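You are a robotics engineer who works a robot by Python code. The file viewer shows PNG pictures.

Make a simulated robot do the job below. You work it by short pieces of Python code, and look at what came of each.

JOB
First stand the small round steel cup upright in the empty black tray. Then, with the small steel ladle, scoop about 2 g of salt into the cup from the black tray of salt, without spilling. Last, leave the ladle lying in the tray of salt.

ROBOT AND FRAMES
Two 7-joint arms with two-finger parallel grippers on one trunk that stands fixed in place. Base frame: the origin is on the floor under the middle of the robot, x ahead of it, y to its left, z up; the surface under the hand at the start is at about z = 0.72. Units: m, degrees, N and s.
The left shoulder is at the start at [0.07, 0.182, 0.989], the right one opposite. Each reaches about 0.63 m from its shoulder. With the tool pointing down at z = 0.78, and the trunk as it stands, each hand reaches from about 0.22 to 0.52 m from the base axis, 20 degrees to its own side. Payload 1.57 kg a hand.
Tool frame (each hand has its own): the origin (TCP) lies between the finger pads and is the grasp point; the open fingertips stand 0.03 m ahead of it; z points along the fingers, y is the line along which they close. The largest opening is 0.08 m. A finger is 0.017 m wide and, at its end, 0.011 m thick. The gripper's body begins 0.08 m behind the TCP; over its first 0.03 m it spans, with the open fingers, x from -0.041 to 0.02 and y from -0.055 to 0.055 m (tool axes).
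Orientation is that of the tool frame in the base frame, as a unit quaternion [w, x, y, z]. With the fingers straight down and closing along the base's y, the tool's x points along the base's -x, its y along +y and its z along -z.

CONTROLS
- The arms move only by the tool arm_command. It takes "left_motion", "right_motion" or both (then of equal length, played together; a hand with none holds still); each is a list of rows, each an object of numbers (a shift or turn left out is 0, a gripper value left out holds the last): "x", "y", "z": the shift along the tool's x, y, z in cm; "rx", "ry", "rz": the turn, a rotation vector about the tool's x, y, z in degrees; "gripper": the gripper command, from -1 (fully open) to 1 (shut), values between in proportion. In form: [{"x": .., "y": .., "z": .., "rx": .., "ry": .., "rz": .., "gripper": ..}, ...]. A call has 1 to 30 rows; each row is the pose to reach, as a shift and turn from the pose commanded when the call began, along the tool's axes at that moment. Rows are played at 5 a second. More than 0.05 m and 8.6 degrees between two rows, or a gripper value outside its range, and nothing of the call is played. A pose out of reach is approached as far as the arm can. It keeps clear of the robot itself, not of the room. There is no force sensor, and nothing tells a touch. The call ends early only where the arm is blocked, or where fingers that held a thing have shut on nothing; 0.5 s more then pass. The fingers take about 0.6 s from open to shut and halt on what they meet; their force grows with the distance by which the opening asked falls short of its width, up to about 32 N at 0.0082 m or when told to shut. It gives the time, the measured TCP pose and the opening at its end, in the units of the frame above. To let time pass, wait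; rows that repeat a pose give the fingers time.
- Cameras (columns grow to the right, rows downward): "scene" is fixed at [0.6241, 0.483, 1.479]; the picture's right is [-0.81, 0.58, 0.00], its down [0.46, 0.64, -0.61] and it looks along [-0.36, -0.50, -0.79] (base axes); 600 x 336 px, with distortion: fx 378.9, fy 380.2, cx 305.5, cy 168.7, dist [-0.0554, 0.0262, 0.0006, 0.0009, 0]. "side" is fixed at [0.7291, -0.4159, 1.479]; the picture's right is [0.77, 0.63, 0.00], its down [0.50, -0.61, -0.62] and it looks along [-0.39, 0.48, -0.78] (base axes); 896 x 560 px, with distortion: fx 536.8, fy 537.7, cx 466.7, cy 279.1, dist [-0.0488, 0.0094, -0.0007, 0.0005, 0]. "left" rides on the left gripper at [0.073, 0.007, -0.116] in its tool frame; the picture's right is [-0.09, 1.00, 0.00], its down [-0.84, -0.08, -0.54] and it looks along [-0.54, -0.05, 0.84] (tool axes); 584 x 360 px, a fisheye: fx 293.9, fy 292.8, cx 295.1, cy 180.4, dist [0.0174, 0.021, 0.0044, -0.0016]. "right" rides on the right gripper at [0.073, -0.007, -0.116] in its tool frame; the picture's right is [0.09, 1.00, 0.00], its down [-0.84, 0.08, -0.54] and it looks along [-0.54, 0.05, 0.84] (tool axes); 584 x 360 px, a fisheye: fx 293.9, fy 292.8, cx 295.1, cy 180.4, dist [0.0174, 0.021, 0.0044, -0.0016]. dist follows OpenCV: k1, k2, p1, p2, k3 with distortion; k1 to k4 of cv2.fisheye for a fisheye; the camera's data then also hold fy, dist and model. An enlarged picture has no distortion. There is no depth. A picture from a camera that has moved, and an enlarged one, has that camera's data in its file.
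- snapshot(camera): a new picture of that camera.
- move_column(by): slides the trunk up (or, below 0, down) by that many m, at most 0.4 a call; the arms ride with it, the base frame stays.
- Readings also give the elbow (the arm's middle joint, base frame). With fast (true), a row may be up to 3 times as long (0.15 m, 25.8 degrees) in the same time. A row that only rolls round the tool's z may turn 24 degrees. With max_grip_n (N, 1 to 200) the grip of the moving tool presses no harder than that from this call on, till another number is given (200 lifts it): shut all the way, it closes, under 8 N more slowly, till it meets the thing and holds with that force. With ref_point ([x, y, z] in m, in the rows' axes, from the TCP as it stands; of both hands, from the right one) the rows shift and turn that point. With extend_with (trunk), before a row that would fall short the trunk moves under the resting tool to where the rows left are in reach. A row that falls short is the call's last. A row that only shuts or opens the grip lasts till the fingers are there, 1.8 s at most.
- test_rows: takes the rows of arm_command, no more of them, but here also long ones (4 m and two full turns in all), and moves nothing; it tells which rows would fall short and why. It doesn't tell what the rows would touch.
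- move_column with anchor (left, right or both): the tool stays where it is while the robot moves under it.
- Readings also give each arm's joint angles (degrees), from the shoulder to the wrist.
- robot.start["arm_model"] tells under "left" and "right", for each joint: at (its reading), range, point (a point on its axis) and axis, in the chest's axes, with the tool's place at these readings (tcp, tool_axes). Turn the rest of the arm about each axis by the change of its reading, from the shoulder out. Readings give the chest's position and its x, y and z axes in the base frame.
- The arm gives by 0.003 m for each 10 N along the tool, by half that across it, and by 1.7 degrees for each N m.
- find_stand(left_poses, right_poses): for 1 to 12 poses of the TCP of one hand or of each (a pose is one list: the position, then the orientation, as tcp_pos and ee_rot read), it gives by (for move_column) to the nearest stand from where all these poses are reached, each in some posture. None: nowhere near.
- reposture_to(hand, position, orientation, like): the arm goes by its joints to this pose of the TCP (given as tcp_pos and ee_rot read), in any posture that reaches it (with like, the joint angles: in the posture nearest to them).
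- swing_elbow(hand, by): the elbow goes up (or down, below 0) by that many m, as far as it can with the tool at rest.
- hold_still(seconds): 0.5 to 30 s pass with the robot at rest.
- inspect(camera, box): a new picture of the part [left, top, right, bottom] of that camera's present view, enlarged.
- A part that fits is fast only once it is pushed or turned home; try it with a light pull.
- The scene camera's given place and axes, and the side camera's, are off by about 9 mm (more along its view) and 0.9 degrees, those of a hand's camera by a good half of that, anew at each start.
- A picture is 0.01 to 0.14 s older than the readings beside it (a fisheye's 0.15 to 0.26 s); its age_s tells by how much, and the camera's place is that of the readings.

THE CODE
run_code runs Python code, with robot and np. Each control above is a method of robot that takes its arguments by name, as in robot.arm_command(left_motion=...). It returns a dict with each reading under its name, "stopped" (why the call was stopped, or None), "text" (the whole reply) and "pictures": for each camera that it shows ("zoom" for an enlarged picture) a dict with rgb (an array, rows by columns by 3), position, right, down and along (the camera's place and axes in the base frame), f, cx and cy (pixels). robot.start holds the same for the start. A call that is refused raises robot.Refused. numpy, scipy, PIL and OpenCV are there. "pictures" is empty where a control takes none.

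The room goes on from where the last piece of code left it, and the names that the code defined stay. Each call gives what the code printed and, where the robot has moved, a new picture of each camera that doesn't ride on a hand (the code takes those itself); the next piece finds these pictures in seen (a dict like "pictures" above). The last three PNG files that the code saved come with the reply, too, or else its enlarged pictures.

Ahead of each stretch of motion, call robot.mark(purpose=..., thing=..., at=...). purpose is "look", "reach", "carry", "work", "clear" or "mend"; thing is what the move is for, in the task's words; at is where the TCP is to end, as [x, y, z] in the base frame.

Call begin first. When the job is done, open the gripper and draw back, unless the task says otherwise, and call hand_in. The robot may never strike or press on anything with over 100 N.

Request:
begin()

```text
The code runs in /workdir/runs/start0.
time_s: 0.0
left_tcp_pos: [0.3551, 0.1337, 1.0413]
left_ee_rot: [-0.001, -0.001, 1.0, 0.0]
left_finger_gap: 0.0802
left_joint angles: [142.3, 19.2, -109.9, 57.9, 132.7, -115.1, 39.9]
left_elbow: [0.2068, 0.2341, 1.1538]
right_tcp_pos: [0.4101, -0.1991, 0.9486]
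right_ee_rot: [-0.001, 0.0, 1.0, 0.0]
right_finger_gap: 0.08
right_joint angles: [113.8, 33.9, -84.1, 65.5, -79.1, 115.3, -144.9]
right_elbow: [0.2499, -0.2855, 1.0706]
trunk travel left (down, up): [-0.626, 0.314]
chest position: [0.0033, -0.0008, 0.9896]
chest axes: [[1.0, 0.0004, -0.0029], [-0.0004, 1.0, 0.0003], [0.0029, -0.0003, 1.0]]
at 0 s; pictures: scene, side
```

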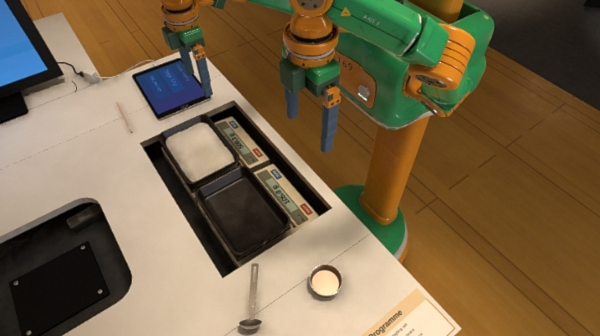

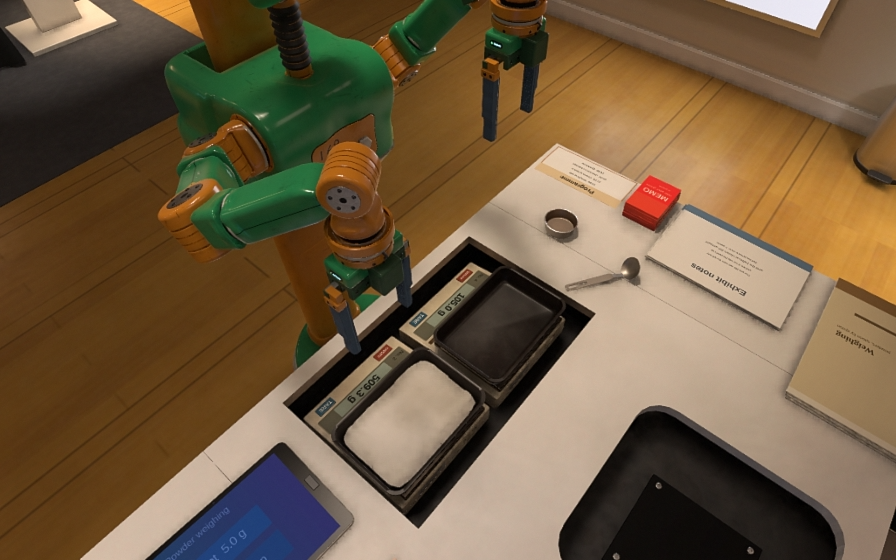

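```python
import json
print(robot.start.keys())
print(robot.start['text'])
print(robot.start['arm_model'])
from PIL import Image
def sv(p,name): Image.fromarray(p['rgb']).save(name)
for k,p in robot.start['pictures'].items(): print(k,{a:b for a,b in p.items() if a!='rgb'})
r=robot.inspect(camera='side',box=[520,180,680,310]); z1=r['pictures']['zoom']; sv(z1,'a.png'); print({a:b for a,b in z1.items() if a!='rgb'}, z1['rgb'].shape)
r=robot.inspect(camera='side',box=[280,230,600,530]); z2=r['pictures']['zoom']; sv(z2,'b.png')
r=robot.inspect(camera='scene',box=[210,240,370,336]); z3=r['pictures']['zoom']; sv(z3,'c.png')
```

```text
dict_keys(['stopped', 'text', 'time_s', 'left_tcp_pos', 'left_ee_rot', 'left_finger_gap', 'left_joint angles', 'left_elbow', 'right_tcp_pos', 'right_ee_rot', 'right_finger_gap', 'right_joint angles', 'right_elbow', 'trunk travel left (down, up)', 'chest position', 'chest axes', 'pictures', 'arm_model'])
time_s: 0.0
left_tcp_pos: [0.3551, 0.1337, 1.0413]
left_ee_rot: [-0.001, -0.001, 1.0, 0.0]
left_finger_gap: 0.0802
left_joint angles: [142.3, 19.2, -109.9, 57.9, 132.7, -115.1, 39.9]
left_elbow: [0.2068, 0.2341, 1.1538]
right_tcp_pos: [0.4101, -0.1991, 0.9486]
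right_ee_rot: [-0.001, 0.0, 1.0, 0.0]
right_finger_gap: 0.08
right_joint angles: [113.8, 33.9, -84.1, 65.5, -79.1, 115.3, -144.9]
right_elbow: [0.2499, -0.2855, 1.0706]
trunk travel left (down, up): [-0.626, 0.314]
chest position: [0.0033, -0.0008, 0.9896]
chest axes: [[1.0, 0.0004, -0.0029], [-0.0004, 1.0, 0.0003], [0.0029, -0.0003, 1.0]]
{'left': {'at': [142.26, 19.18, -109.89, 57.89, 132.73, -115.14, 39.91], 'range': [[-66.0, 170.0], [-23.0, 147.0], [-147.0, 147.0], [2.0, 144.0], [-164.0, 164.0], [-115.0, 115.0], [-172.0, 172.0]], 'point': [[0.0671, 0.1301, 0.0], [0.0671, 0.1824, -0.0001], [0.1049, 0.2039, 0.049], [0.2032, 0.2343, 0.1642], [0.2534, 0.2138, 0.2057], [0.3486, 0.1346, 0.2646], [0.3489, 0.1345, 0.2096]], 'axis': [[0.0, -1.0, 0.0003], [-0.7925, 0.0002, 0.6098], [-0.576, -0.3287, -0.7485], [0.6771, 0.3211, -0.6621], [-0.6941, 0.5776, -0.4297], [-0.639, -0.7692, -0.0018], [-0.0052, 0.002, 1.0]], 'slides': [False, False, False, False, False, False, False], 'tcp': [0.3497, 0.1342, 0.0546], 'tool_axes': [[-1.0, -0.0033, -0.0052], [-0.0033, 1.0, -0.002], [0.0052, -0.002, -1.0]]}, 'right': {'at': [113.76, 33.86, -84.05, 65.53, -79.05, 115.26, -144.85], 'range': [[-66.0, 170.0], [-23.0, 147.0], [-147.0, 147.0], [2.0, 144.0], [-164.0, 164.0], [-115.0, 115.0], [-172.0, 172.0]], 'point': [[0.0671, -0.1294, 0.0], [0.0671, -0.1817, 0.0001], [0.1169, -0.2182, 0.0221], [0.2433, -0.2848, 0.0808], [0.302, -0.2702, 0.1125], [0.4031, -0.1988, 0.1714], [0.4033, -0.1988, 0.1164]], 'axis': [[0.0, -1.0, 0.0003], [0.4055, -0.0003, -0.9141], [0.7591, -0.557, 0.337], [-0.4561, -0.0858, 0.8858], [0.7372, 0.5211, 0.4301], [-0.5761, 0.8174, -0.0031], [0.0048, -0.0004, -1.0]], 'slides': [False, False, False, False, False, False, False], 'tcp': [0.4041, -0.1989, -0.0386], 'tool_axes': [[-1.0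, -0.0005, -0.0048], [-0.0005, 1.0, -0.0004], [0.0048, -0.0004, -1.0]]}}
scene {'position': array([0.6241, 0.483 , 1.479 ]), 'right': array([-0.8121,  0.5836,  0.    ]), 'down': array([ 0.4613,  0.642 , -0.6124]), 'along': array([-0.3574, -0.4973, -0.7905]), 'f': 378.9, 'cx': 305.5, 'cy': 168.7, 'fy': 380.2, 'dist': array([-0.0554,  0.0262,  0.0006,  0.0009,  0.    ]), 'model': 'radial', 'age_s': 0.027}
right {'position': array([ 0.3353, -0.2049,  1.0655]), 'right': array([-9.210e-02,  9.958e-01,  3.000e-04]), 'down': array([0.8367, 0.0772, 0.5422]), 'along': array([ 0.5398,  0.0501, -0.8403]), 'f': 293.9, 'cx': 295.1, 'cy': 180.4, 'fy': 292.8, 'dist': array([ 0.0174,  0.021 ,  0.0044, -0.0016]), 'model': 'fisheye', 'age_s': 0.22}
left {'position': array([0.2824, 0.1396, 1.1583]), 'right': array([ 0.0878,  0.9962, -0.0011]), 'down': array([ 0.8373, -0.0732,  0.5418]), 'along': array([ 0.5396, -0.0485, -0.8405]), 'f': 293.9, 'cx': 295.1, 'cy': 180.4, 'fy': 292.8, 'dist': array([ 0.0174,  0.021 ,  0.0044, -0.0016]), 'model': 'fisheye', 'age_s': 0.224}
side {'position': array([ 0.7291, -0.4159,  1.479 ]), 'right': array([0.7745, 0.6326, 0.    ]), 'down': array([ 0.4961, -0.6073, -0.6206]), 'along': array([-0.3926,  0.4806, -0.7841]), 'f': 536.8, 'cx': 466.7, 'cy': 279.1, 'fy': 537.7, 'dist': array([-0.0488,  0.0094, -0.0007,  0.0005,  0.    ]), 'model': 'radial', 'age_s': 0.043}
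{'position': array([ 0.7291, -0.4159,  1.479 ]), 'right': array([0.7745, 0.6326, 0.    ]), 'down': array([ 0.4961, -0.6073, -0.6206]), 'along': array([-0.3926,  0.4806, -0.7841]), 'f': 2311.0, 'cx': -129.9, 'cy': 429.2, 'age_s': 0.043} (563, 896, 3)
at 0 s; pictures: a.png, b.png, c.png
```

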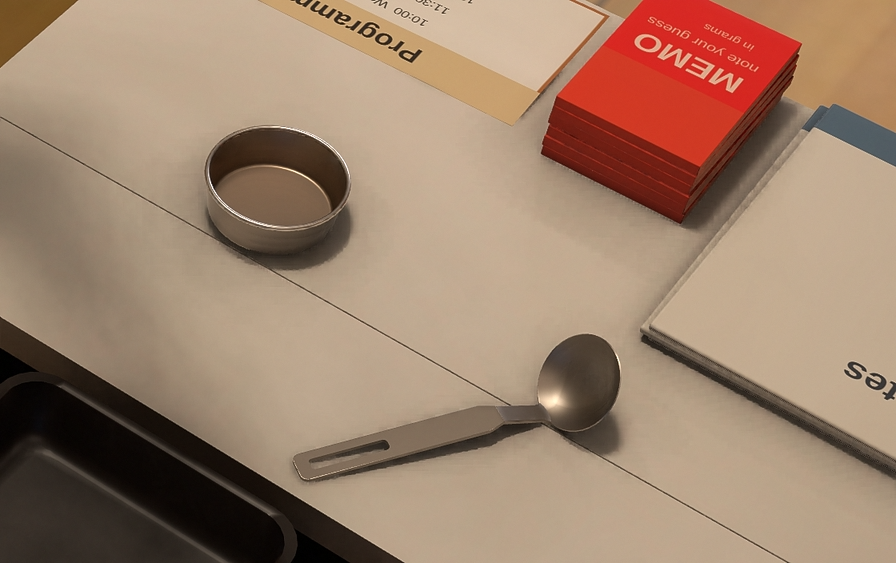

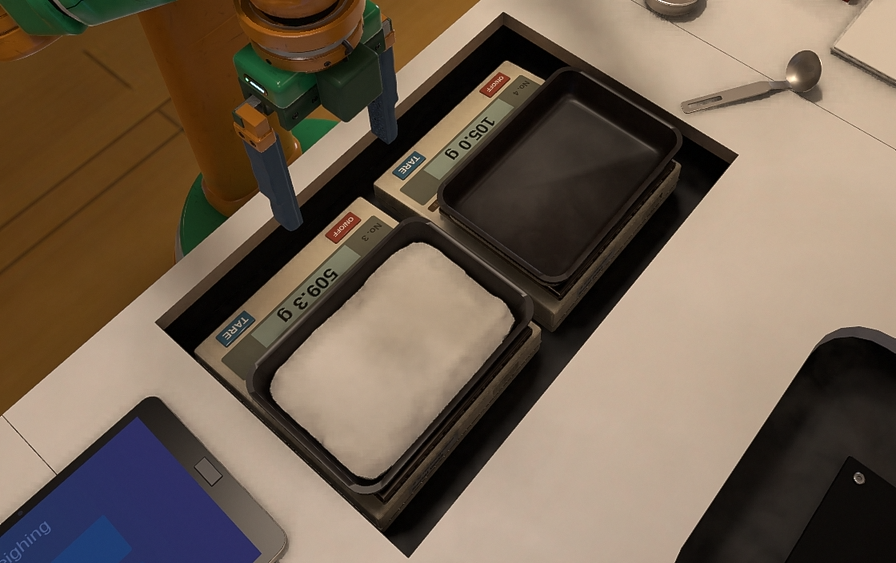

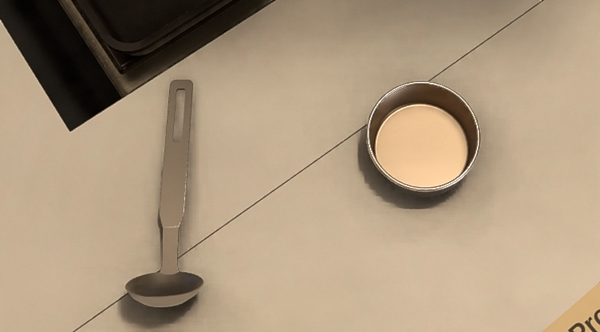

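```python
r=robot.inspect(camera='scene',box=[120,50,230,125]); sv(r['pictures']['zoom'],'a.png')
pl=robot.snapshot(camera='left')['pictures']['left']; sv(pl,'b.png')
pr=robot.snapshot(camera='right')['pictures']['right']; sv(pr,'c.png')
```

```text
at 0 s; pictures: a.png, b.png, c.png
```

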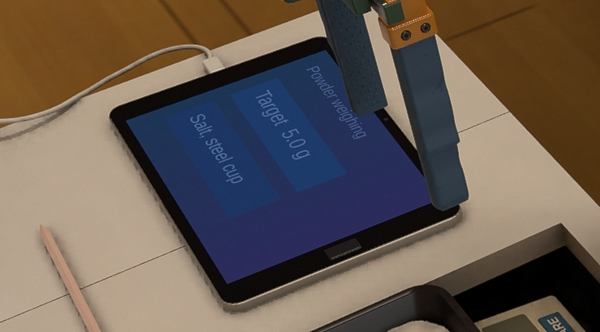

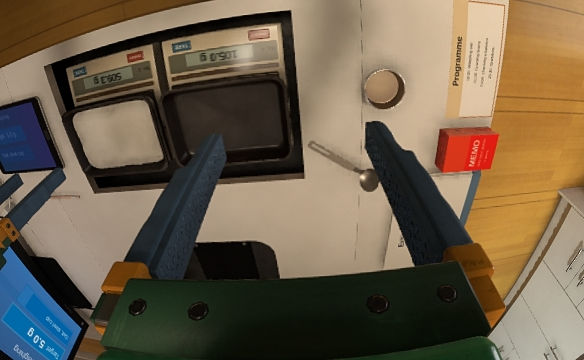

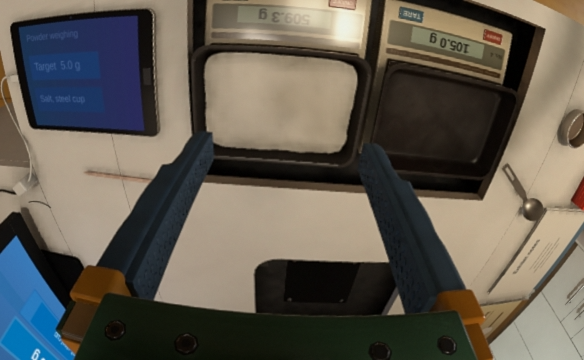

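```python
import cv2
from scipy.spatial.transform import Rotation as Rot
from PIL import ImageDraw
def ray(p,u,v):
    fx=p['f']; fy=p.get('fy',fx)
    K=np.array([[fx,0,p['cx']],[0,fy,p['cy']],[0,0,1.]])
    pt=np.array([[[u,v]]],float)
    m=p.get('model')
    if m=='fisheye': x,y=cv2.fisheye.undistortPoints(pt,K,np.array(p['dist'],float))[0,0]
    elif m=='radial': x,y=cv2.undistortPoints(pt,K,np.array(p['dist'],float))[0,0]
    else: x,y=(u-p['cx'])/fx,(v-p['cy'])/fy
    d=np.array(p['right'])*x+np.array(p['down'])*y+np.array(p['along'])
    return np.array(p['position'],float),d/np.linalg.norm(d)
def proj(p,X):
    X=np.atleast_2d(X)-np.array(p['position'])
    c=np.stack([X@p['right'],X@p['down'],X@p['along']],1)
    fx=p['f']; fy=p.get('fy',fx)
    K=np.array([[fx,0,p['cx']],[0,fy,p['cy']],[0,0,1.]])
    m=p.get('model')
    if m=='fisheye': return cv2.fisheye.projectPoints(c[None],np.zeros(3),np.zeros(3),K,np.array(p['dist'],float))[0][0]
    if m=='radial': return cv2.projectPoints(c,np.zeros(3),np.zeros(3),K,np.array(p['dist'],float))[0][:,0]
    return np.stack([fx*c[:,0]/c[:,2]+p['cx'],fy*c[:,1]/c[:,2]+p['cy']],1)
def onz(p,u,v,z):
    o,d=ray(p,u,v); return o+d*(z-o[2])/d[2]
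def tri(*obs):
    A=np.zeros((3,3));b=np.zeros(3);R=[]
    for p,u,v in obs:
        o,d=ray(p,u,v);M=np.eye(3)-np.outer(d,d);A+=M;b+=M@o;R.append((o,M))
    X=np.linalg.solve(A,b)
    return X,[float(np.linalg.norm(M@(X-o))) for o,M in R]
np.set_printoptions(precision=4,suppress=True)
def zoom(cam,box,name=None):
    p=robot.inspect(camera=cam,box=box)['pictures']['zoom']
    if name: sv(p,name)
    return p
L1=zoom('left',[290,50,430,200],'a.png'); print(L1['rgb'].shape)
L2=zoom('left',[150,0,320,190],'b.png'); print(L2['rgb'].shape)
R1=zoom('right',[180,0,400,200],'c.png'); print(R1['rgb'].shape)
```

```text
(584, 584, 3)
(584, 584, 3)
(584, 584, 3)
at 0 s; pictures: a.png, b.png, c.png
```

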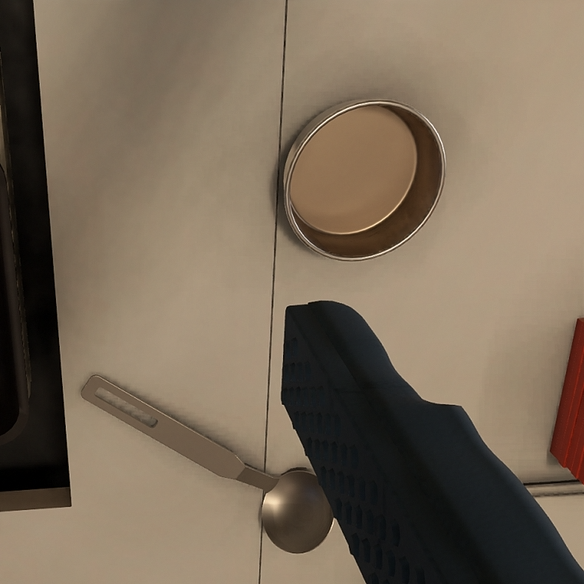

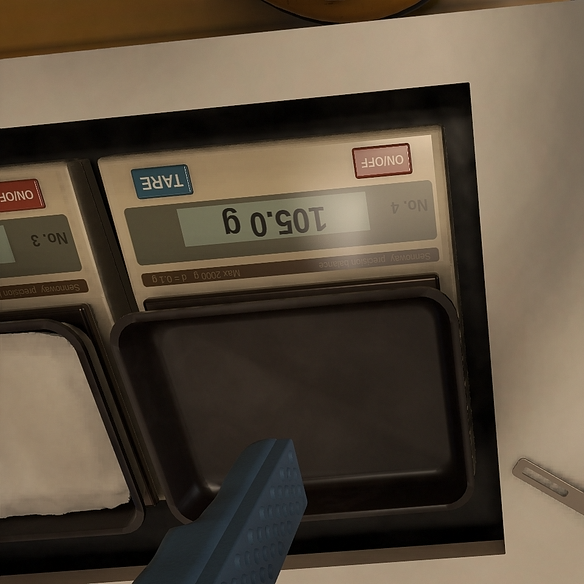

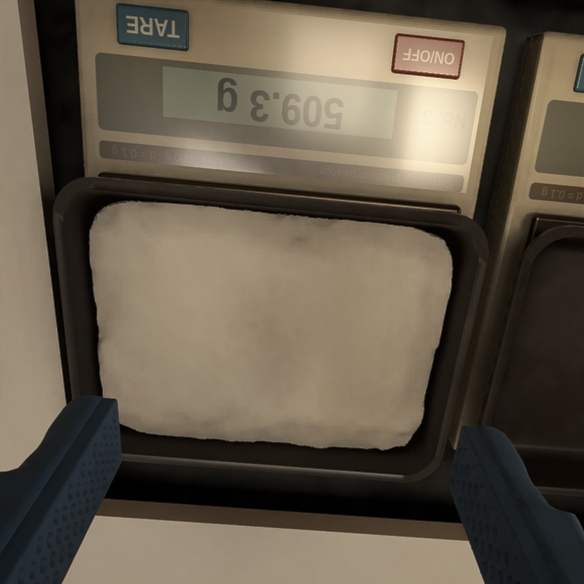

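```python
S1=zoom('scene',[130,90,290,200],'a.png'); print(S1['rgb'].shape)
S2=zoom('scene',[180,150,350,290],'b.png'); print(S2['rgb'].shape)
R2=zoom('right',[370,0,584,230],'c.png'); print(R2['rgb'].shape)
```

```text
(332, 600, 3)
(332, 600, 3)
(584, 584, 3)
at 0 s; pictures: a.png, b.png, c.png
```

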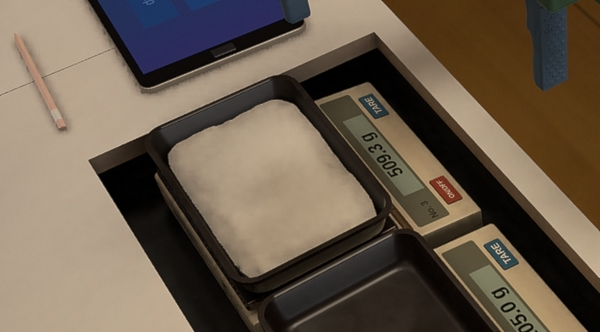

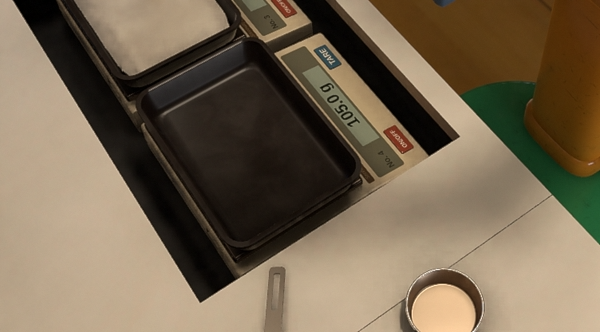

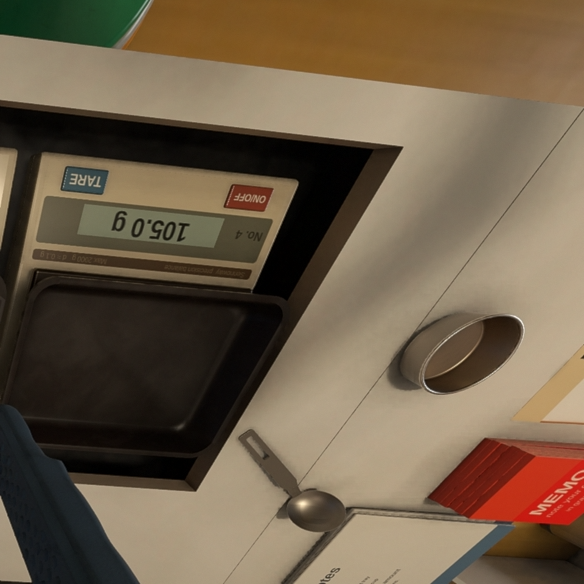

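```python
from scipy.optimize import least_squares
for p,c in [(z1,'side'),(z2,'side'),(z3,'scene'),(S1,'scene'),(S2,'scene'),(L1,'left'),(L2,'left'),(R1,'right'),(R2,'right')]: p['cam']=c
OBS={
'C1':[(z2,503,12),(L2,469,82),(S2,461,137),(R2,403,147)],
'C2':[(z2,739,155),(L2,505,554),(S2,200,302),(R2,196,491),(z3,71,131),(L1,71,507)],
'C3':[(z2,156,322),(S1,375,32)],
'C4':[(z2,409,557),(S1,89,160)],
'T4':[(z2,408,165),(L2,162,181),(S2,327,57),(R2,85,180.5),(S1,501,255)],
'O4':[(z2,494.5,85),(L2,382.5,160),(S2,398.5,139),(R2,249,198)],
'T3':[(z2,235,329),(R1,153,27),(S1,373,107)],
'O3':[(z2,342.5,227),(R1,428,57),(S1,446,190)],
'Hend':[(z1,298,467),(z3,182,80),(L1,87,384),(R2,245,433)],
'slot':[(z1,349,454),(z3,179.5,115),(L1,126,407)],
'cup':[(z1,278,178),(z3,423.5,136.5),(L1,365,180),(R2,473,354)],
}
for k,o in OBS.items(): print(k,*tri(*o))
CAMS=['scene','side','left','right']
CAL={c:np.zeros(6) for c in CAMS}
def fix(p,cal=None):
    cal=(cal or CAL)[p['cam']]
    M=np.stack([p['right'],p['down'],p['along']],1)
    q=dict(p); q['position']=np.array(p['position'])+M@cal[:3]
    M2=M@Rot.from_rotvec(cal[3:]).as_matrix()
    q['right'],q['down'],q['along']=M2.T
    return q
def bundle(OBS,known={},same=['C1','C2','C3','C4']):
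    names=list(OBS)
    X0=np.concatenate([np.concatenate([CAL[c] for c in CAMS])]+[known[k] if k in known else tri(*OBS[k])[0] for k in names])
    def res(x):
        cal={c:x[6*i:6*i+6] for i,c in enumerate(CAMS)}
        P={k:x[24+3*i:27+3*i] for i,k in enumerate(names)}
        r=[]
        for c in CAMS:
            s=1 if c in('scene','side') else .55
            r+=list(cal[c][:3]/(s*np.array([.004,.004,.007])))+list(cal[c][3:]/(s*np.radians(.52)))
        for k in names:
            for p,u,v in OBS[k]:
                r+=list((proj(fix(p,cal),P[k])[0]-[u,v])/1.0)
            if k in known: r+=list((P[k]-known[k])/0.0007)
        for k in same[1:]: r.append((P[k][2]-P[same[0]][2])/.0003)
        return np.array(r)
    s=least_squares(res,X0,x_scale=1e-3)
    x=s.x
    cov=np.linalg.inv(s.jac.T@s.jac); sd=np.sqrt(np.diag(cov))
    print('cost',s.cost,len(s.fun))
    cal={c:x[6*i:6*i+6] for i,c in enumerate(CAMS)}
    P={k:x[24+3*i:27+3*i] for i,k in enumerate(names)}
    for c in CAMS: print(c,cal[c][:3],np.degrees(cal[c][3:]))
    for i,k in enumerate(names): print(k,P[k],sd[24+3*i:27+3*i],[np.round(proj(fix(p,cal),P[k])[0]-[u,v],1).tolist() for p,u,v in OBS[k]])
    return cal,P
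CAL,P=bundle(OBS)
def zoom(cam,box,name=None):
    p=robot.inspect(camera=cam,box=[int(b) for b in box])['pictures']['zoom']; p['cam']=cam
    if name: sv(p,name)
    return p
def snap(cam,name=None):
    p=robot.snapshot(camera=cam)['pictures'][cam]; p['cam']=cam
    if name: sv(p,name)
    return p
Z4=zoom('side',[560,245,650,302],'a.png'); Z5=zoom('scene',[205,258,305,336],'b.png'); R3=zoom('right',[490,155,560,230],'c.png')
```

```text
C1 [0.2842 0.135  0.7142] [0.0021077872226591497, 0.004695450508864627, 0.009797848049334227, 0.0045467501560589076]
C2 [0.5764 0.1347 0.71  ] [0.009403222675767193, 0.0073482407992235665, 0.012207913554251994, 0.008476666971937032, 0.011684191426559371, 0.006996206999580047]
C3 [ 0.2999 -0.318   0.7325] [0.0075231188874270395, 0.007523118887426949]
C4 [ 0.5818 -0.3181  0.7327] [0.01233622758168145, 0.012336227581681476]
T4 [ 0.3224 -0.0544  0.6718] [0.008067620872498538, 0.00986752978058941, 0.011500120185498274, 0.006510708793765297, 0.011429702165507935]
O4 [0.319  0.0796 0.6712] [0.0032852427871875377, 0.005864666453905904, 0.012027986699936233, 0.0041661052062106985]
T3 [ 0.326  -0.2767  0.6816] [0.006915625192739109, 0.008717485025913, 0.014065336330200734]
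O3 [ 0.3239 -0.1452  0.6781] [0.006511540678640436, 0.0071992417654826385, 0.0122328300456137]
Hend [0.5025 0.1476 0.7147] [0.005194705721475338, 0.013284876517297624, 0.0067783643876419535, 0.004944369238842264]
slot [0.517  0.1652 0.7127] [0.008024383737158755, 0.011569957715530464, 0.005842552705907133]
cup [0.4084 0.2693 0.7327] [0.001844571032441955, 0.010881668477023473, 0.005559835690797791, 0.007503318122509497]
cost 21.27409339563387 107
scene [ 0.0012 -0.0007  0.0169] [ 0.3894  0.7769 -0.0868]
side [-0.0014  0.0027 -0.0151] [ 0.0623 -0.1029 -0.5112]
left [ 0.0008  0.0022 -0.0035] [-0.1397  0.2539 -0.2754]
right [ 0.0016 -0.0015  0.0028] [ 0.2114 -0.2304  0.1558]
C1 [0.2808 0.1346 0.7153] [0.0021 0.0021 0.0034] [[0.7, -0.3], [-0.3, -0.0], [-1.5, 0.6], [0.6, -0.6]]
C2 [0.5693 0.1349 0.7153] [0.0024 0.0021 0.0034] [[-0.1, 0.0], [-0.1, 0.1], [0.5, 0.5], [-0.1, 0.5], [-0.5, -0.1], [-0.0, -0.6]]
C3 [ 0.2823 -0.3256  0.7153] [0.0025 0.0027 0.0034] [[-0.5, -0.4], [-0.5, 0.6]]
C4 [ 0.5707 -0.3245  0.7153] [0.0025 0.0027 0.0034] [[-0.2, 0.1], [0.1, 0.3]]
T4 [ 0.3154 -0.0538  0.6718] [0.0021 0.0019 0.0038] [[1.1, 0.2], [-0.1, 0.2], [0.6, 0.3], [-0.4, -0.4], [0.2, -0.7]]
O4 [0.3151 0.0795 0.6718] [0.0021 0.002  0.0038] [[0.6, -0.4], [-0.5, 0.1], [-0.3, 0.7], [0.0, -0.6]]
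T3 [ 0.3158 -0.2801  0.6704] [0.0022 0.0026 0.004 ] [[-0.4, 0.7], [0.4, 0.4], [0.9, -0.8]]
O3 [ 0.3158 -0.1459  0.672 ] [0.0021 0.002  0.0039] [[0.5, 0.3], [0.1, -0.2], [-0.2, -0.2]]
Hend [0.498  0.1472 0.7171] [0.0022 0.0021 0.0034] [[-0.2, 0.6], [0.4, 0.1], [-0.1, 0.2], [1.0, 0.3]]
slot [0.5112 0.1659 0.7187] [0.0023 0.0022 0.0034] [[0.1, 0.2], [0.1, -0.4], [0.3, 0.0]]
cup [0.4047 0.2681 0.7358] [0.0021 0.0026 0.0035] [[-0.7, -1.0], [0.2, -0.2], [0.6, 0.2], [-1.6, 0.6]]
at 0 s; pictures: a.png, b.png, c.png
```

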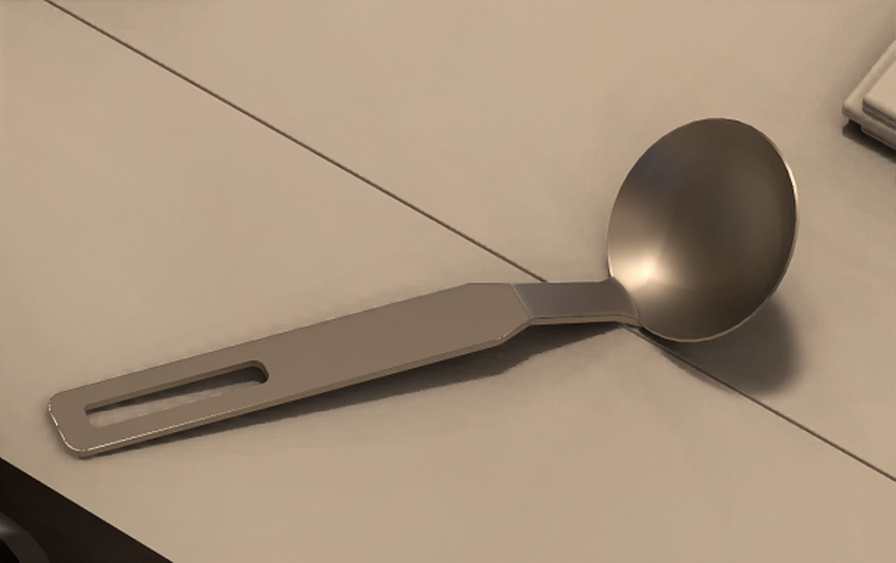

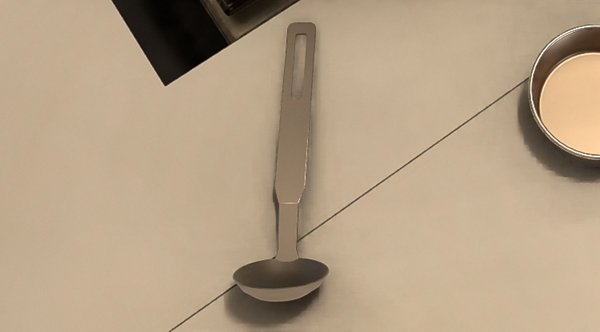

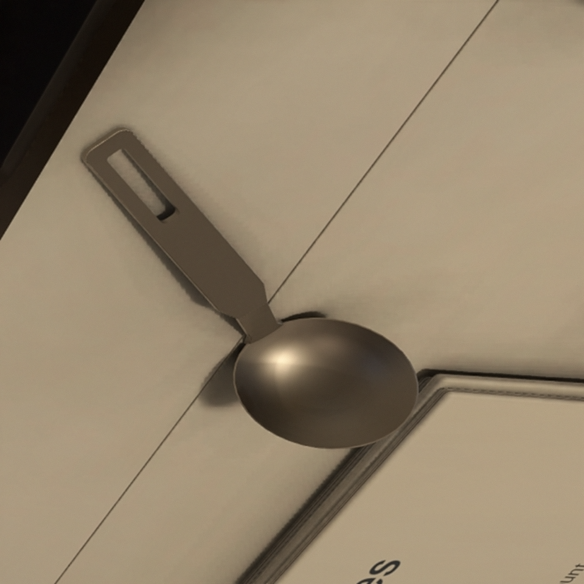

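```python
def T(*obs): return tri(*[(fix(p),u,v) for p,u,v in obs])
def fitcircle(obs,c0,n0,r0,fixn=False):
    n0=np.array(n0,float); n0/=np.linalg.norm(n0)
    a=np.cross(n0,[1,0.1,0]);a/=np.linalg.norm(a);b=np.cross(n0,a)
    th=np.linspace(0,2*np.pi,721)
    def pts(x):
        n=n0+(0 if fixn else x[4]*a+x[5]*b); n=n/np.linalg.norm(n)
        e=np.cross(n,a);e/=np.linalg.norm(e);f=np.cross(n,e)
        return x[:3]+x[3]*(np.outer(np.cos(th),e)+np.outer(np.sin(th),f)),n
    def res(x):
        Q,n=pts(x);r=[]
        for p,uv in obs:
            q=proj(fix(p),Q)
            for w in uv:
                i=np.argmin(((q[:-1]-w)**2).sum(1)); t=q[i+1]-q[i]; t/=np.linalg.norm(t)
                d=np.array(w)-q[i]; r.append(t[0]*d[1]-t[1]*d[0])
        return np.array(r)
    s=least_squares(res,np.r_[c0,r0,0,0],x_scale=[1e-3]*4+[.05,.05],diff_step=None)
    return s.x[:3],pts(s.x)[1],s.x[3],np.sqrt(np.mean(s.fun**2))
print('end',T((Z4,60,426),(Z5,302,23),(R3,103,140),(L1,87,384)))
print('slot0',T((Z4,87,415),(Z5,301.5,34),(R3,114,153)))
print('slot1',T((Z4,266,370),(Z5,297,100),(R3,169,215)))
print('bend',T((Z4,522,301),(Z5,288.5,203),(R3,251,311),(L1,241,472)))
print('neck',T((Z4,626,296),(Z5,287,260),(R3,264,335),(L1,274,485)))
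bowl=fitcircle([(Z4,[(716,118),(760,130),(790,168),(798,210),(790,255),(770,295),(735,328),(690,341),(655,333),(608,245),(617,195),(645,152),(680,126)]),
(Z5,[(233,276),(245,264),(305,258),(322,262),(329,270),(320,280),(300,286),(275,288),(250,286)]),
(R3,[(234,375),(290,321),(330,318),(370,329),(405,355),(418,390),(408,420),(375,442),(335,448),(290,441),(250,413)])],[.57,.245,.735],[-.4,-.5,.7],.02)
print(bowl)
cup=fitcircle([(z1,[(205,170),(225,137),(270,125),(320,139),(351,182),(335,213),(290,229),(240,217)]),
(z3,[(367,135),(385,95),(423,81),(465,99),(480,137),(462,177),(423,192),(383,174)]),
(L1,[(285,195),(305,140),(378,99),(430,122),(446,168),(420,227),(350,261),(305,243)])],P['cup'],[0,0,1],.03,True)
print(cup)
Z6=zoom('side',[425,255,580,405],'a.png'); Z7=zoom('side',[320,340,500,520],'b.png'); Z8=zoom('side',[530,198,595,248],'c.png')
```

```text
end (array([0.4982, 0.147 , 0.7166]), [0.0002664411909178074, 0.00030572730888875566, 0.00033055546260741, 0.0003159674453512978])
slot0 (array([0.5014, 0.1517, 0.7175]), [0.0005644804985056423, 0.0002839257163135977, 0.0004205153022190729])
slot1 (array([0.5212, 0.1804, 0.7187]), [0.0007533624965845255, 0.0002166189701205301, 0.0006729452954487721])
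bend (array([0.5506, 0.2221, 0.7233]), [0.0005021321886813586, 0.00019963176480187686, 0.0006772783107729311, 0.0005169637079535408])
neck (array([0.5639, 0.2412, 0.7165]), [0.0009863967545767436, 0.0003770770389516129, 0.0009218898285394091, 8.724074167113594e-05])
(array([0.5697, 0.2497, 0.7338]), array([-0.4811, -0.6736,  0.561 ]), np.float64(0.021072312338666847), np.float64(1.0669438961579254))
(array([0.4052, 0.2674, 0.7376]), array([0., 0., 1.]), np.float64(0.03297781846400921), np.float64(0.8488276064154626))
at 0 s; pictures: a.png, b.png, c.png
```

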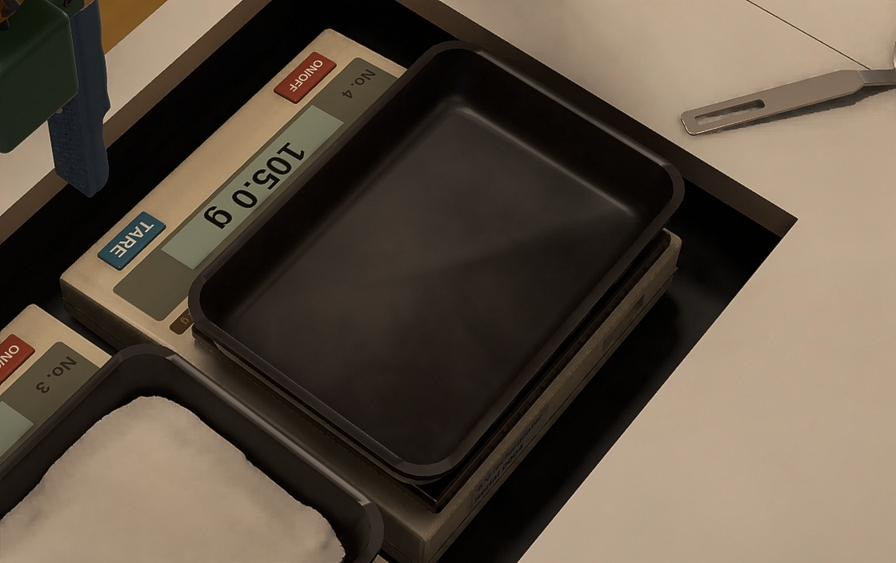

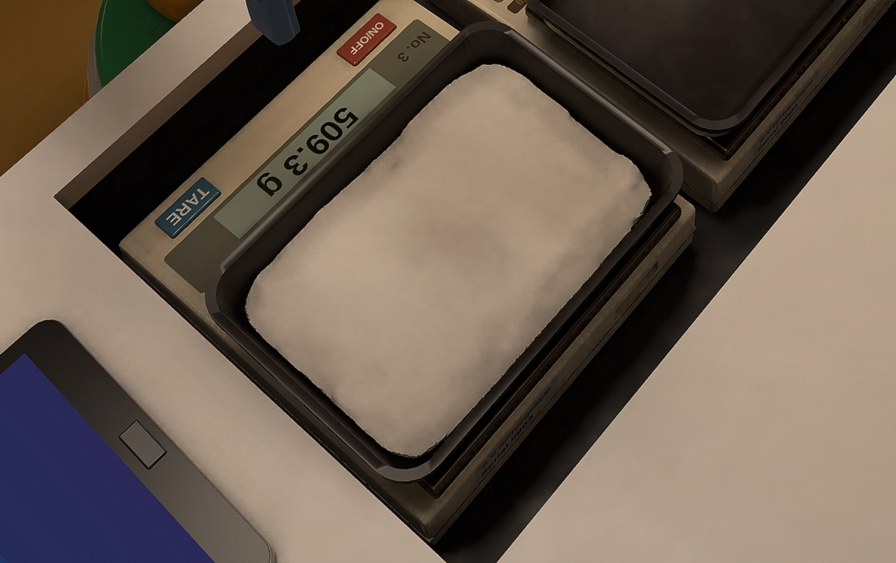

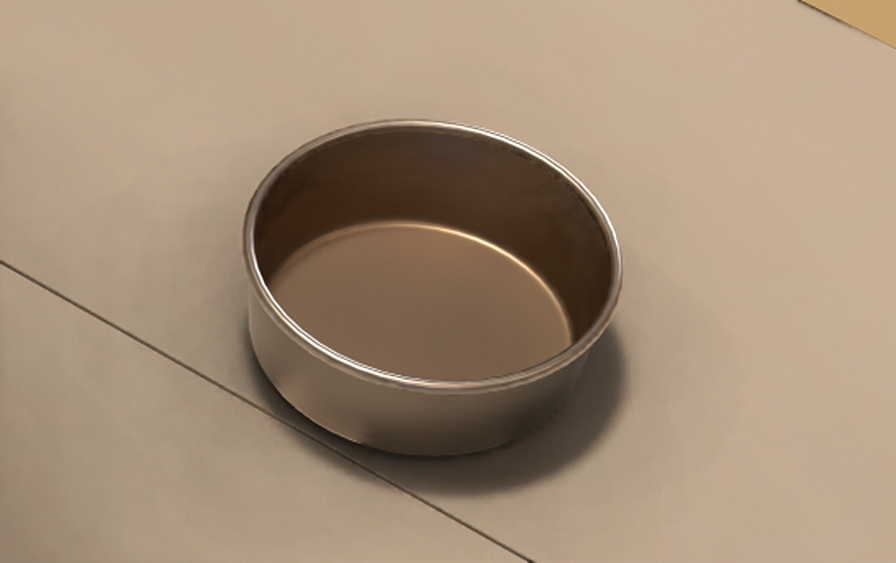

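```python
def fitrect(obs,x0):
    def res(x):
        cx,cy,hx,hy,z,a=x;r=[]
        for p,sides in obs:
            q=fix(p)
            for s,pts in sides.items():
                for u,v in pts:
                    X=onz(q,u,v,z)[:2]-[cx,cy]; X=np.array([[np.cos(a),np.sin(a)],[-np.sin(a),np.cos(a)]])@X
                    r.append({'n':X[0]+hx,'f':X[0]-hx,'p':X[1]-hy,'m':X[1]+hy}[s]*1000)
        return r
    s=least_squares(res,x0); return s.x,np.sqrt(np.mean(s.fun**2))
print('empty',fitrect([(Z6,dict(n=[(197,272),(425,52)],p=[(470,43),(675,167)],f=[(680,203),(450,471)],m=[(200,326),(400,474)])),
(L2,dict(n=[(140,312),(420,287)],p=[(459,320),(468,480)],f=[(440,505),(310,515)],m=[(111,345),(165,500)])),
(S2,dict(m=[(143,92),(240,40)],n=[(262,42),(357,158)],p=[(355,182),(250,247)],f=[(226,243),(139,106)]))],[.46,0,.07,.1,.71,0]))
print('salt tray',fitrect([(Z7,dict(n=[(215,275),(460,32)],p=[(510,28),(672,148)],f=[(680,190),(430,475)],m=[(212,320),(385,478)])),
(R1,dict(n=[(90,177),(460,212)],p=[(489,250),(445,450)],f=[(405,481),(130,463)],m=[(53,215),(72,390)])),
(S1,dict(m=[(155,128),(270,76)],n=[(297,80),(388,193)],p=[(380,222),(255,283)],f=[(232,276),(147,148)]))],[.46,-.2,.07,.1,.71,0]))
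print('salt',fitrect([(Z7,dict(n=[(260,275),(330,202),(440,92)],p=[(530,81),(600,138)],f=[(630,228),(550,322),(460,420)],m=[(270,352),(350,425)])),
(R1,dict(n=[(150,201),(280,214),(400,226)],p=[(451,280),(427,390)],f=[(370,448),(250,442),(150,434)],m=[(90,250),(100,370)])),
(S1,dict(m=[(190,138),(255,107)],n=[(305,118),(360,185)]))],[.46,-.2,.07,.1,.71,0]))
print('salt corners',T((Z7,497,64),(R1,447,241)),T((Z7,246,308),(R1,100,211),(S1,284,100)))
print('floor',fitrect([(Z6,dict(p=[(480,117),(615,204)],n=[(430,122),(300,255)])),
(L2,dict(p=[(440,350),(447,450)],f=[(420,471),(330,479)])),
(S2,dict(m=[(170,106),(235,70)],n=[(262,76),(335,165)])),
(R2,dict(f=[(100,422),(175,426)],p=[(235,330),(200,410)]))],[.46,0,.06,.09,.68,0]))
F1=zoom('side',[465,50,565,150],'a.png'); F2=zoom('scene',[270,80,360,160],'b.png')
F3=zoom('side',[315,280,425,365],'c.png')
```

```text
empty (array([0.4504, 0.0125, 0.0726, 0.105 , 0.7223, 0.0002]), np.float64(1.361310430207496))
salt tray (array([ 0.4516, -0.2142,  0.0737,  0.1053,  0.724 ,  0.0032]), np.float64(0.9405980337144196))
salt (array([ 0.4514, -0.215 ,  0.0635,  0.094 ,  0.7066,  0.007 ]), np.float64(0.7959678989284423))
salt corners (array([ 0.3951, -0.123 ,  0.6988]), [0.002247332298004532, 0.002247332298004681]) (array([ 0.3947, -0.3024,  0.7055]), [0.0011647682544490064, 0.00031525048390340416, 0.0009894092097010648])
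floor (array([0.4509, 0.0116, 0.0555, 0.0895, 0.6996, 0.0165]), np.float64(2.0340382882336865))
at 0 s; pictures: a.png, b.png, c.png
```

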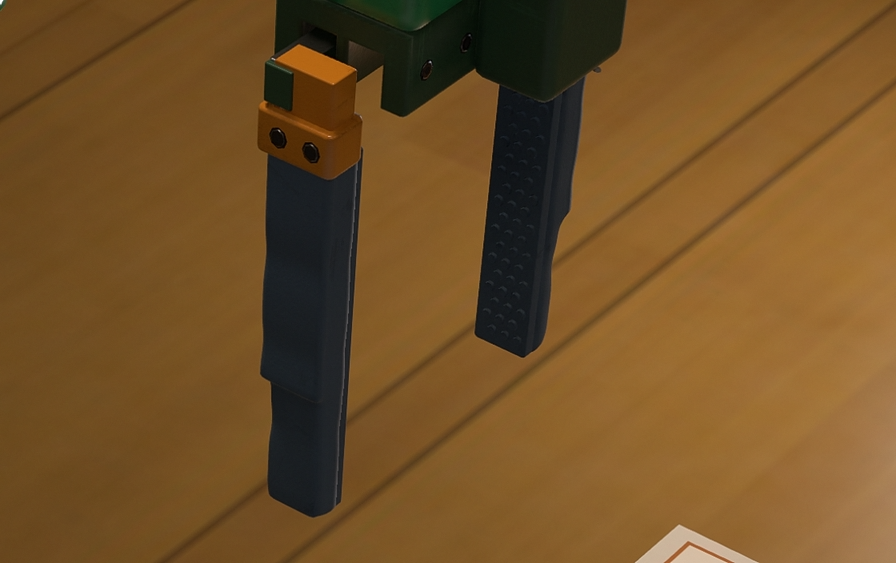

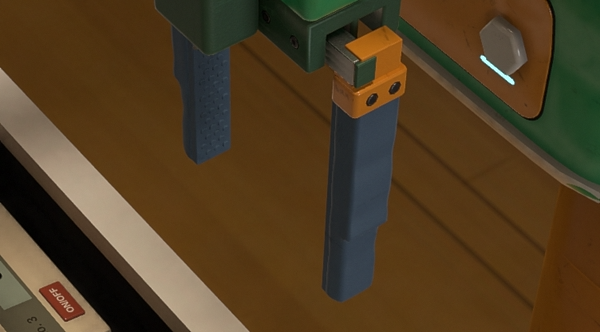

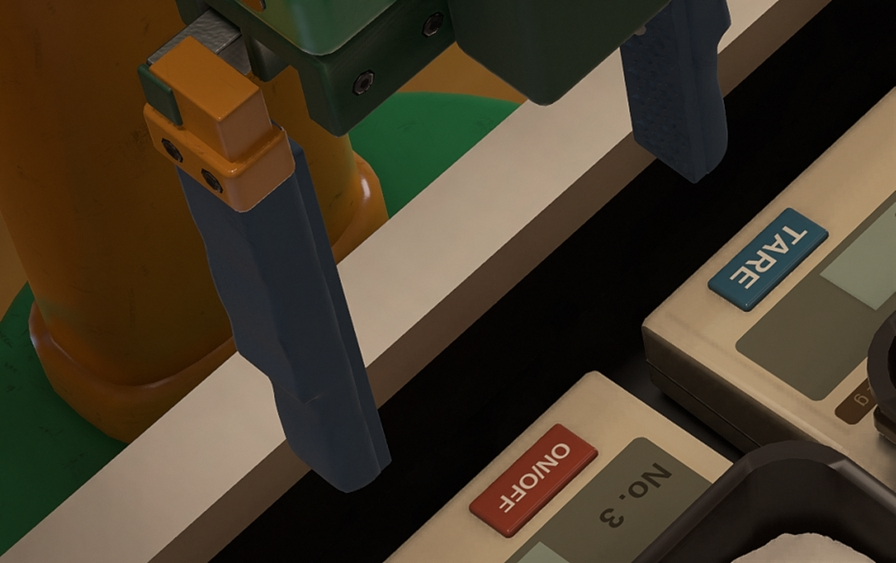

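```python
def q2R(q): return Rot.from_quat([q[1],q[2],q[3],q[0]]).as_matrix()
def R2q(R):
    q=Rot.from_matrix(R).as_quat(); return [float(q[3]),float(q[0]),float(q[1]),float(q[2])]
st=robot.start
def tool2base(s,h,v): return np.array(s[h+'_tcp_pos'])+q2R(s[h+'_ee_rot'])@np.array(v)
known={'Lp':tool2base(st,'left',[0,.04,.03]),'Lm':tool2base(st,'left',[0,-.04,.03]),'Rp':tool2base(st,'right',[0,.04,.03]),'Rm':tool2base(st,'right',[0,-.04,.03])}
OBS.update({'Lp':[(F1,499.5,346),(L1,284.5,354)],'Lm':[(F2,214,157),(L2,299.5,470)],'Rp':[(F3,664.5,162),(R1,457,457)],'Rm':[(R1,119,430)]})
for k in known:
    print(k,[proj(fix(p),known[k])[0]-[u,v] for p,u,v in OBS[k]])
CAL0=CAL
CAL1,P1=bundle(OBS,known)
```

```text
Lp [array([1.885 , 0.9958]), array([-9.4898, 13.1244])]
Lm [array([1.2682, 9.0623]), array([4.3085, 9.1828])]
Rp [array([  9.4975, -12.4119]), array([0.8338, 6.9429])]
Rm [array([15.6852,  8.3985])]
cost 30.895143451305277 133
scene [0.0032 0.0025 0.0234] [0.489  0.5883 0.0644]
side [-0.0016 -0.0025 -0.009 ] [-0.1651  0.0496 -0.5736]
left [-0.0002  0.0042 -0.0007] [-0.0484  0.4665 -0.1957]
right [0.0024 0.0001 0.0066] [0.3285 0.072  0.2988]
C1 [0.2835 0.1352 0.7175] [0.0009 0.001  0.0014] [[0.6, -0.4], [-0.2, 0.1], [-1.3, -0.1], [0.5, -0.5]]
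C2 [0.5693 0.1357 0.7176] [0.001  0.001  0.0014] [[-0.4, 0.3], [-0.1, 0.0], [0.3, 0.6], [0.5, 0.6], [-0.8, 0.1], [-0.1, -0.8]]
C3 [ 0.2846 -0.3211  0.7175] [0.0013 0.0013 0.0014] [[-0.3, -0.3], [-0.4, 0.4]]
C4 [ 0.5703 -0.3202  0.7176] [0.0012 0.0012 0.0014] [[-0.2, 0.3], [0.3, 0.6]]
T4 [ 0.3178 -0.0516  0.6739] [0.0009 0.0008 0.0017] [[1.2, 0.5], [-0.3, 0.2], [0.6, 0.3], [-0.1, -0.4], [0.2, -0.6]]
O4 [0.3174 0.0807 0.6741] [0.0009 0.0009 0.0017] [[0.6, -0.4], [-0.4, 0.1], [-0.1, 0.5], [-0.1, -0.5]]
T3 [ 0.3184 -0.2757  0.6734] [0.001  0.0011 0.0021] [[0.2, 0.7], [0.2, 0.1], [0.6, -0.8]]
O3 [ 0.3182 -0.1431  0.6744] [0.0009 0.0008 0.0019] [[0.6, 0.7], [0.3, -0.4], [-0.4, -0.4]]
Hend [0.4987 0.1479 0.7194] [0.0009 0.001  0.0014] [[-0.3, 0.9], [0.1, 0.0], [0.0, 0.2], [1.6, 0.3]]
slot [0.5117 0.1665 0.7211] [0.0009 0.001  0.0014] [[-0.1, 0.3], [-0.1, -0.5], [0.6, 0.0]]
cup [0.4063 0.2677 0.738 ] [0.0009 0.0012 0.0015] [[-0.5, -1.2], [0.4, -0.6], [0.8, 0.2], [-2.0, 0.5]]
Lp [0.3551 0.1742 1.0113] [0.0005 0.0006 0.0006] [[-0.1, -0.1], [-0.2, -0.0]]
Lm [0.3549 0.0932 1.0116] [0.0005 0.0005 0.0006] [[0.3, 0.5], [-0.0, 0.2]]
Rp [ 0.4101 -0.1584  0.9183] [0.0005 0.0005 0.0006] [[0.0, -0.4], [-0.6, 0.1]]
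Rm [ 0.4097 -0.2399  0.9187] [0.0006 0.0006 0.0007] [[0.4, 0.1]]
at 0 s; pictures: none, as the robot has not moved
```

```python
CAL=CAL1;P=P1
from scipy.spatial.transform import Slerp
from scipy.interpolate import CubicSpline, PchipInterpolator
CMD={h:(np.array(st[h+'_tcp_pos']),q2R(st[h+'_ee_rot'])) for h in('left','right')}
LAST=st
def Rz(a): return Rot.from_euler('z',a,degrees=True).as_matrix()
def Ry(a): return Rot.from_euler('y',a,degrees=True).as_matrix()
def Rx(a): return Rot.from_euler('x',a,degrees=True).as_matrix()
DOWN=np.diag([-1.,1,-1])
def rows(h,poses,start=None):
    p0,R0=start or CMD[h]; out=[]
    for w in poses:
        d=R0.T@(np.array(w[0])-p0)*100; rv=np.degrees(Rot.from_matrix(R0.T@w[1]).as_rotvec())
        r=dict(zip(['x','y','z','rx','ry','rz'],[float(v) for v in np.r_[d,rv]]))
        if len(w)>2 and w[2] is not None: r['gripper']=float(w[2])
        out.append(r)
    return out
def ang(A,B): return np.degrees(Rot.from_matrix(A.T@B).magnitude())
def path(keys,vmax=.035,wmax=7.5,n=None):
    # smooth path through key poses (first = start), eased at both ends
    ps=np.array([k[0] for k in keys]); Rs=[k[1] for k in keys]
    seg=[max(np.linalg.norm(ps[i+1]-ps[i])/vmax,ang(Rs[i],Rs[i+1])/wmax,1e-3) for i in range(len(keys)-1)]
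    t=np.r_[0,np.cumsum(seg)]; f=PchipInterpolator(t,ps); sl=Slerp(t,Rot.from_matrix(Rs))
    n=n or int(np.ceil(t[-1]+1.5))
    w=np.array([min(1,(i+1)/2.5,(n-i)/2.5) for i in range(n)]); s=np.clip(np.cumsum(w)/w.sum(),0,1)*t[-1]
    return [[f(x),sl(x).as_matrix(),None] for x in s]
def report(r,hs=('left',)):
    for h in hs:
        print(h,'t',r['time_s'],'pos',r[h+'_tcp_pos'],'err mm',np.round((np.array(r[h+'_tcp_pos'])-CMD[h][0])*1000,1),'deg',round(ang(q2R(r[h+'_ee_rot']),CMD[h][1]),2),'gap',r[h+'_finger_gap'],'q',r[h+'_joint angles'],'elbow',r[h+'_elbow'],'chest',r['chest position'],'stopped',r['stopped'])
def play(left=None,right=None,quiet=False,**kw):
    global LAST
    a={}
    if left: a['left_motion']=rows('left',left)
    if right: a['right_motion']=rows('right',right)
    r=robot.arm_command(**a,**kw); LAST=r
    for h,m in(('left',left),('right',right)):
        if m: CMD[h]=(np.array(m[-1][0]),m[-1][1])
    if not quiet or r['stopped']: report(r,[h for h,m in(('left',left),('right',right)) if m])
    if r['stopped']: print(r['text'])
    return r
AM=st['arm_model']
def fk(h,q,chest=None):
    m=AM[h]; C=np.array(st['chest axes']).T; c=np.array(chest if chest is not None else LAST['chest position'])
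    R=np.eye(3);t=np.zeros(3);pts=[]
    for i in range(7):
        p=np.array(m['point'][i]);a=np.array(m['axis'][i]);a=a/np.linalg.norm(a)
        pts.append(c+C@(R@p+t))
        Q=Rot.from_rotvec(a*np.radians(q[i]-m['at'][i])).as_matrix()
        t=t+R@(p-Q@p);R=R@Q
    return c+C@(R@np.array(m['tcp'])+t),C@R@np.array(m['tool_axes']).T,pts
def ik(h,p,R,q0):
    lo,hi=np.array(AM[h]['range']).T; q0=np.clip(q0,lo+.1,hi-.1)
    def res(q):
        a,B,_=fk(h,q)
        return np.r_[(a-p)*1000,np.degrees(Rot.from_matrix(R.T@B).as_rotvec())*3,(q-q0)*.01,.03*np.maximum(0,15-np.minimum(q-lo,hi-q))]
    s=least_squares(res,q0,bounds=(lo,hi)); return s.x,np.linalg.norm(s.fun[:6])
Rcup=Ry(-10)@DOWN
def Rlad(head,a): return Rz(head)@Ry(-a)@Rz(180)@DOWN   # camera on the bowl side, fingers lean along the handle
A=45
Rg=Rlad(55,A); print(Rg)
# rough bowl centre and normal in the tool frame
tip=np.array([.5376,.2037,.7255]); pg=tip-.03*Rg[:,2]
bT=Rg.T@(np.array([.570,.250,.736])-pg); nT=Rg.T@bowl[1]; print(bT,nT)
def bowlpose(c,head,t,beta=None):
    # ladle points along 'head'; bowl tilts by t to its left side
    R=Rz(head)@Rx(-t)@Rlad(0,A-56)
    return [np.array(c)-R@bT,R,None]
seq=[('abovecup',[.398,.268,.83],Rcup),('cup',[.404,.268,.754],Rcup),('up',[.42,.2,.81],Rcup),('tray',[.45,.014,.73],Rcup),('up',[.43,.03,.82],Rcup),('mid',[.46,.1,.83],Rlad(115,15)),('pre',pg+[0,0,.05],Rg),('grasp',pg,Rg),('lift',pg+[-.02,-.03,.07],Rg),
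('mid',*bowlpose([.48,0,.8],30,30)[:2]),('sc0',*bowlpose([.45,-.2,.72],10,52)[:2]),('sc1',*bowlpose([.44,-.16,.74],10,25)[:2]),('pour',*bowlpose([.45,0,.755],10,25)[:2]),('pour',*bowlpose([.45,0,.745],10,70)[:2]),('back',*bowlpose([.45,-.18,.76],-10,30)[:2]),('lay',np.array([.445,-.195,.715])-.03*Rlad(-70,A)[:,2],Rlad(-70,A))]
q=np.array(st['left_joint angles'])
for n,p,R in seq:
    q,e=ik('left',np.array(p),R,q); pts=fk('left',q)[2]; print(n,np.round(q),round(e,2),'elbow',pts[3],'wrist',pts[5])
print(robot.test_rows(left_motion=rows('left',[(p,R) for n,p,R in seq]))['text'])
```

```text
[[ 0.4056  0.8192  0.4056]
 [ 0.5792 -0.5736  0.5792]
 [ 0.7071 -0.     -0.7071]]
[ 0.0474 -0.      0.0625] [-0.1886 -0.0077 -0.982 ]
abovecup [ 125.   59. -125.   99.  101.  -75.   34.] 0.01 elbow [0.1815 0.3601 1.0526] wrist [0.3615 0.268  1.0368]
cup [ 113.   57. -129.   98.   94.  -61.   37.] 0.0 elbow [0.1977 0.3563 1.028 ] wrist [0.3675 0.268  0.9608]
up [ 118.   44. -123.   96.  102.  -69.   46.] 0.0 elbow [0.2257 0.3205 1.0585] wrist [0.3835 0.2    1.0168]
tray [  97.   -1. -119.   60.  102.  -63.   59.] 0.01 elbow [0.2882 0.159  1.0034] wrist [0.4135 0.014  0.9368]
up [ 112.    8. -114.   76.  108.  -72.   62.] 0.0 elbow [0.2769 0.1921 1.0628] wrist [0.3935 0.03   1.0268]
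mid [  99.  -12. -115.   12.  108. -102.  -43.] 8.19 elbow [0.2784 0.1156 1.0124] wrist [0.4706 0.0542 1.0334]
pre [ 102.    3. -132.   57.   80.  -76.  -67.] 0.01 elbow [0.2875 0.1751 1.0204] wrist [0.4402 0.0647 0.9452]
grasp [  93.    1. -133.   50.   75.  -73.  -65.] 0.0 elbow [0.2893 0.1672 0.9839] wrist [0.4402 0.0647 0.8952]
lift [ 106.    1. -128.   64.   80.  -83.  -63.] 0.0 elbow [0.2845 0.1679 1.0357] wrist [0.4202 0.0347 0.9652]
mid [  98.   28.  -89.   78.  113.  -68. -104.] 0.0 elbow [0.2719 0.264  1.0174] wrist [0.4156 0.1225 1.0395]
sc0 [  70.   -0.  -82.   52.  115.  -49. -143.] 0.01 elbow [0.277  0.1591 0.9191] wrist [0.4175 0.0156 0.8903]
sc1 [  90.  -21.  -88.   24.  112.  -77. -130.] 0.04 elbow [0.2659 0.0819 0.9894] wrist [ 0.425  -0.0439  0.9907]
pour [  91.   23.  -87.   69.  113.  -79. -128.] 0.01 elbow [0.28   0.2464 0.9943] wrist [0.4351 0.116  1.0057]
pour [  40.   31.  -34.   65.  113.  -81. -172.] 0.02 elbow [0.2096 0.2836 0.8539] wrist [0.4103 0.2569 0.8396]
back [  91.  -23.  -84.   13.  116.  -82. -157.] 28.69 elbow [0.2626 0.0758 0.9937] wrist [ 0.4397 -0.0231  0.998 ]
lay [  85.   -9. -116.   61.   90.  -20. -172.] 12.61 elbow [0.2816 0.1287 0.9625] wrist [ 0.3683 -0.0365  0.8827]
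left hand would fall short: row 6, 7, 15, 16 (row 6: the arm is stretched; short by 0.016 m and 14.0 degrees; another posture of the arm reaches the last pose; with extend_with the robot looks for a place from which the rows are in reach)
at 0 s; pictures: scene, side
```

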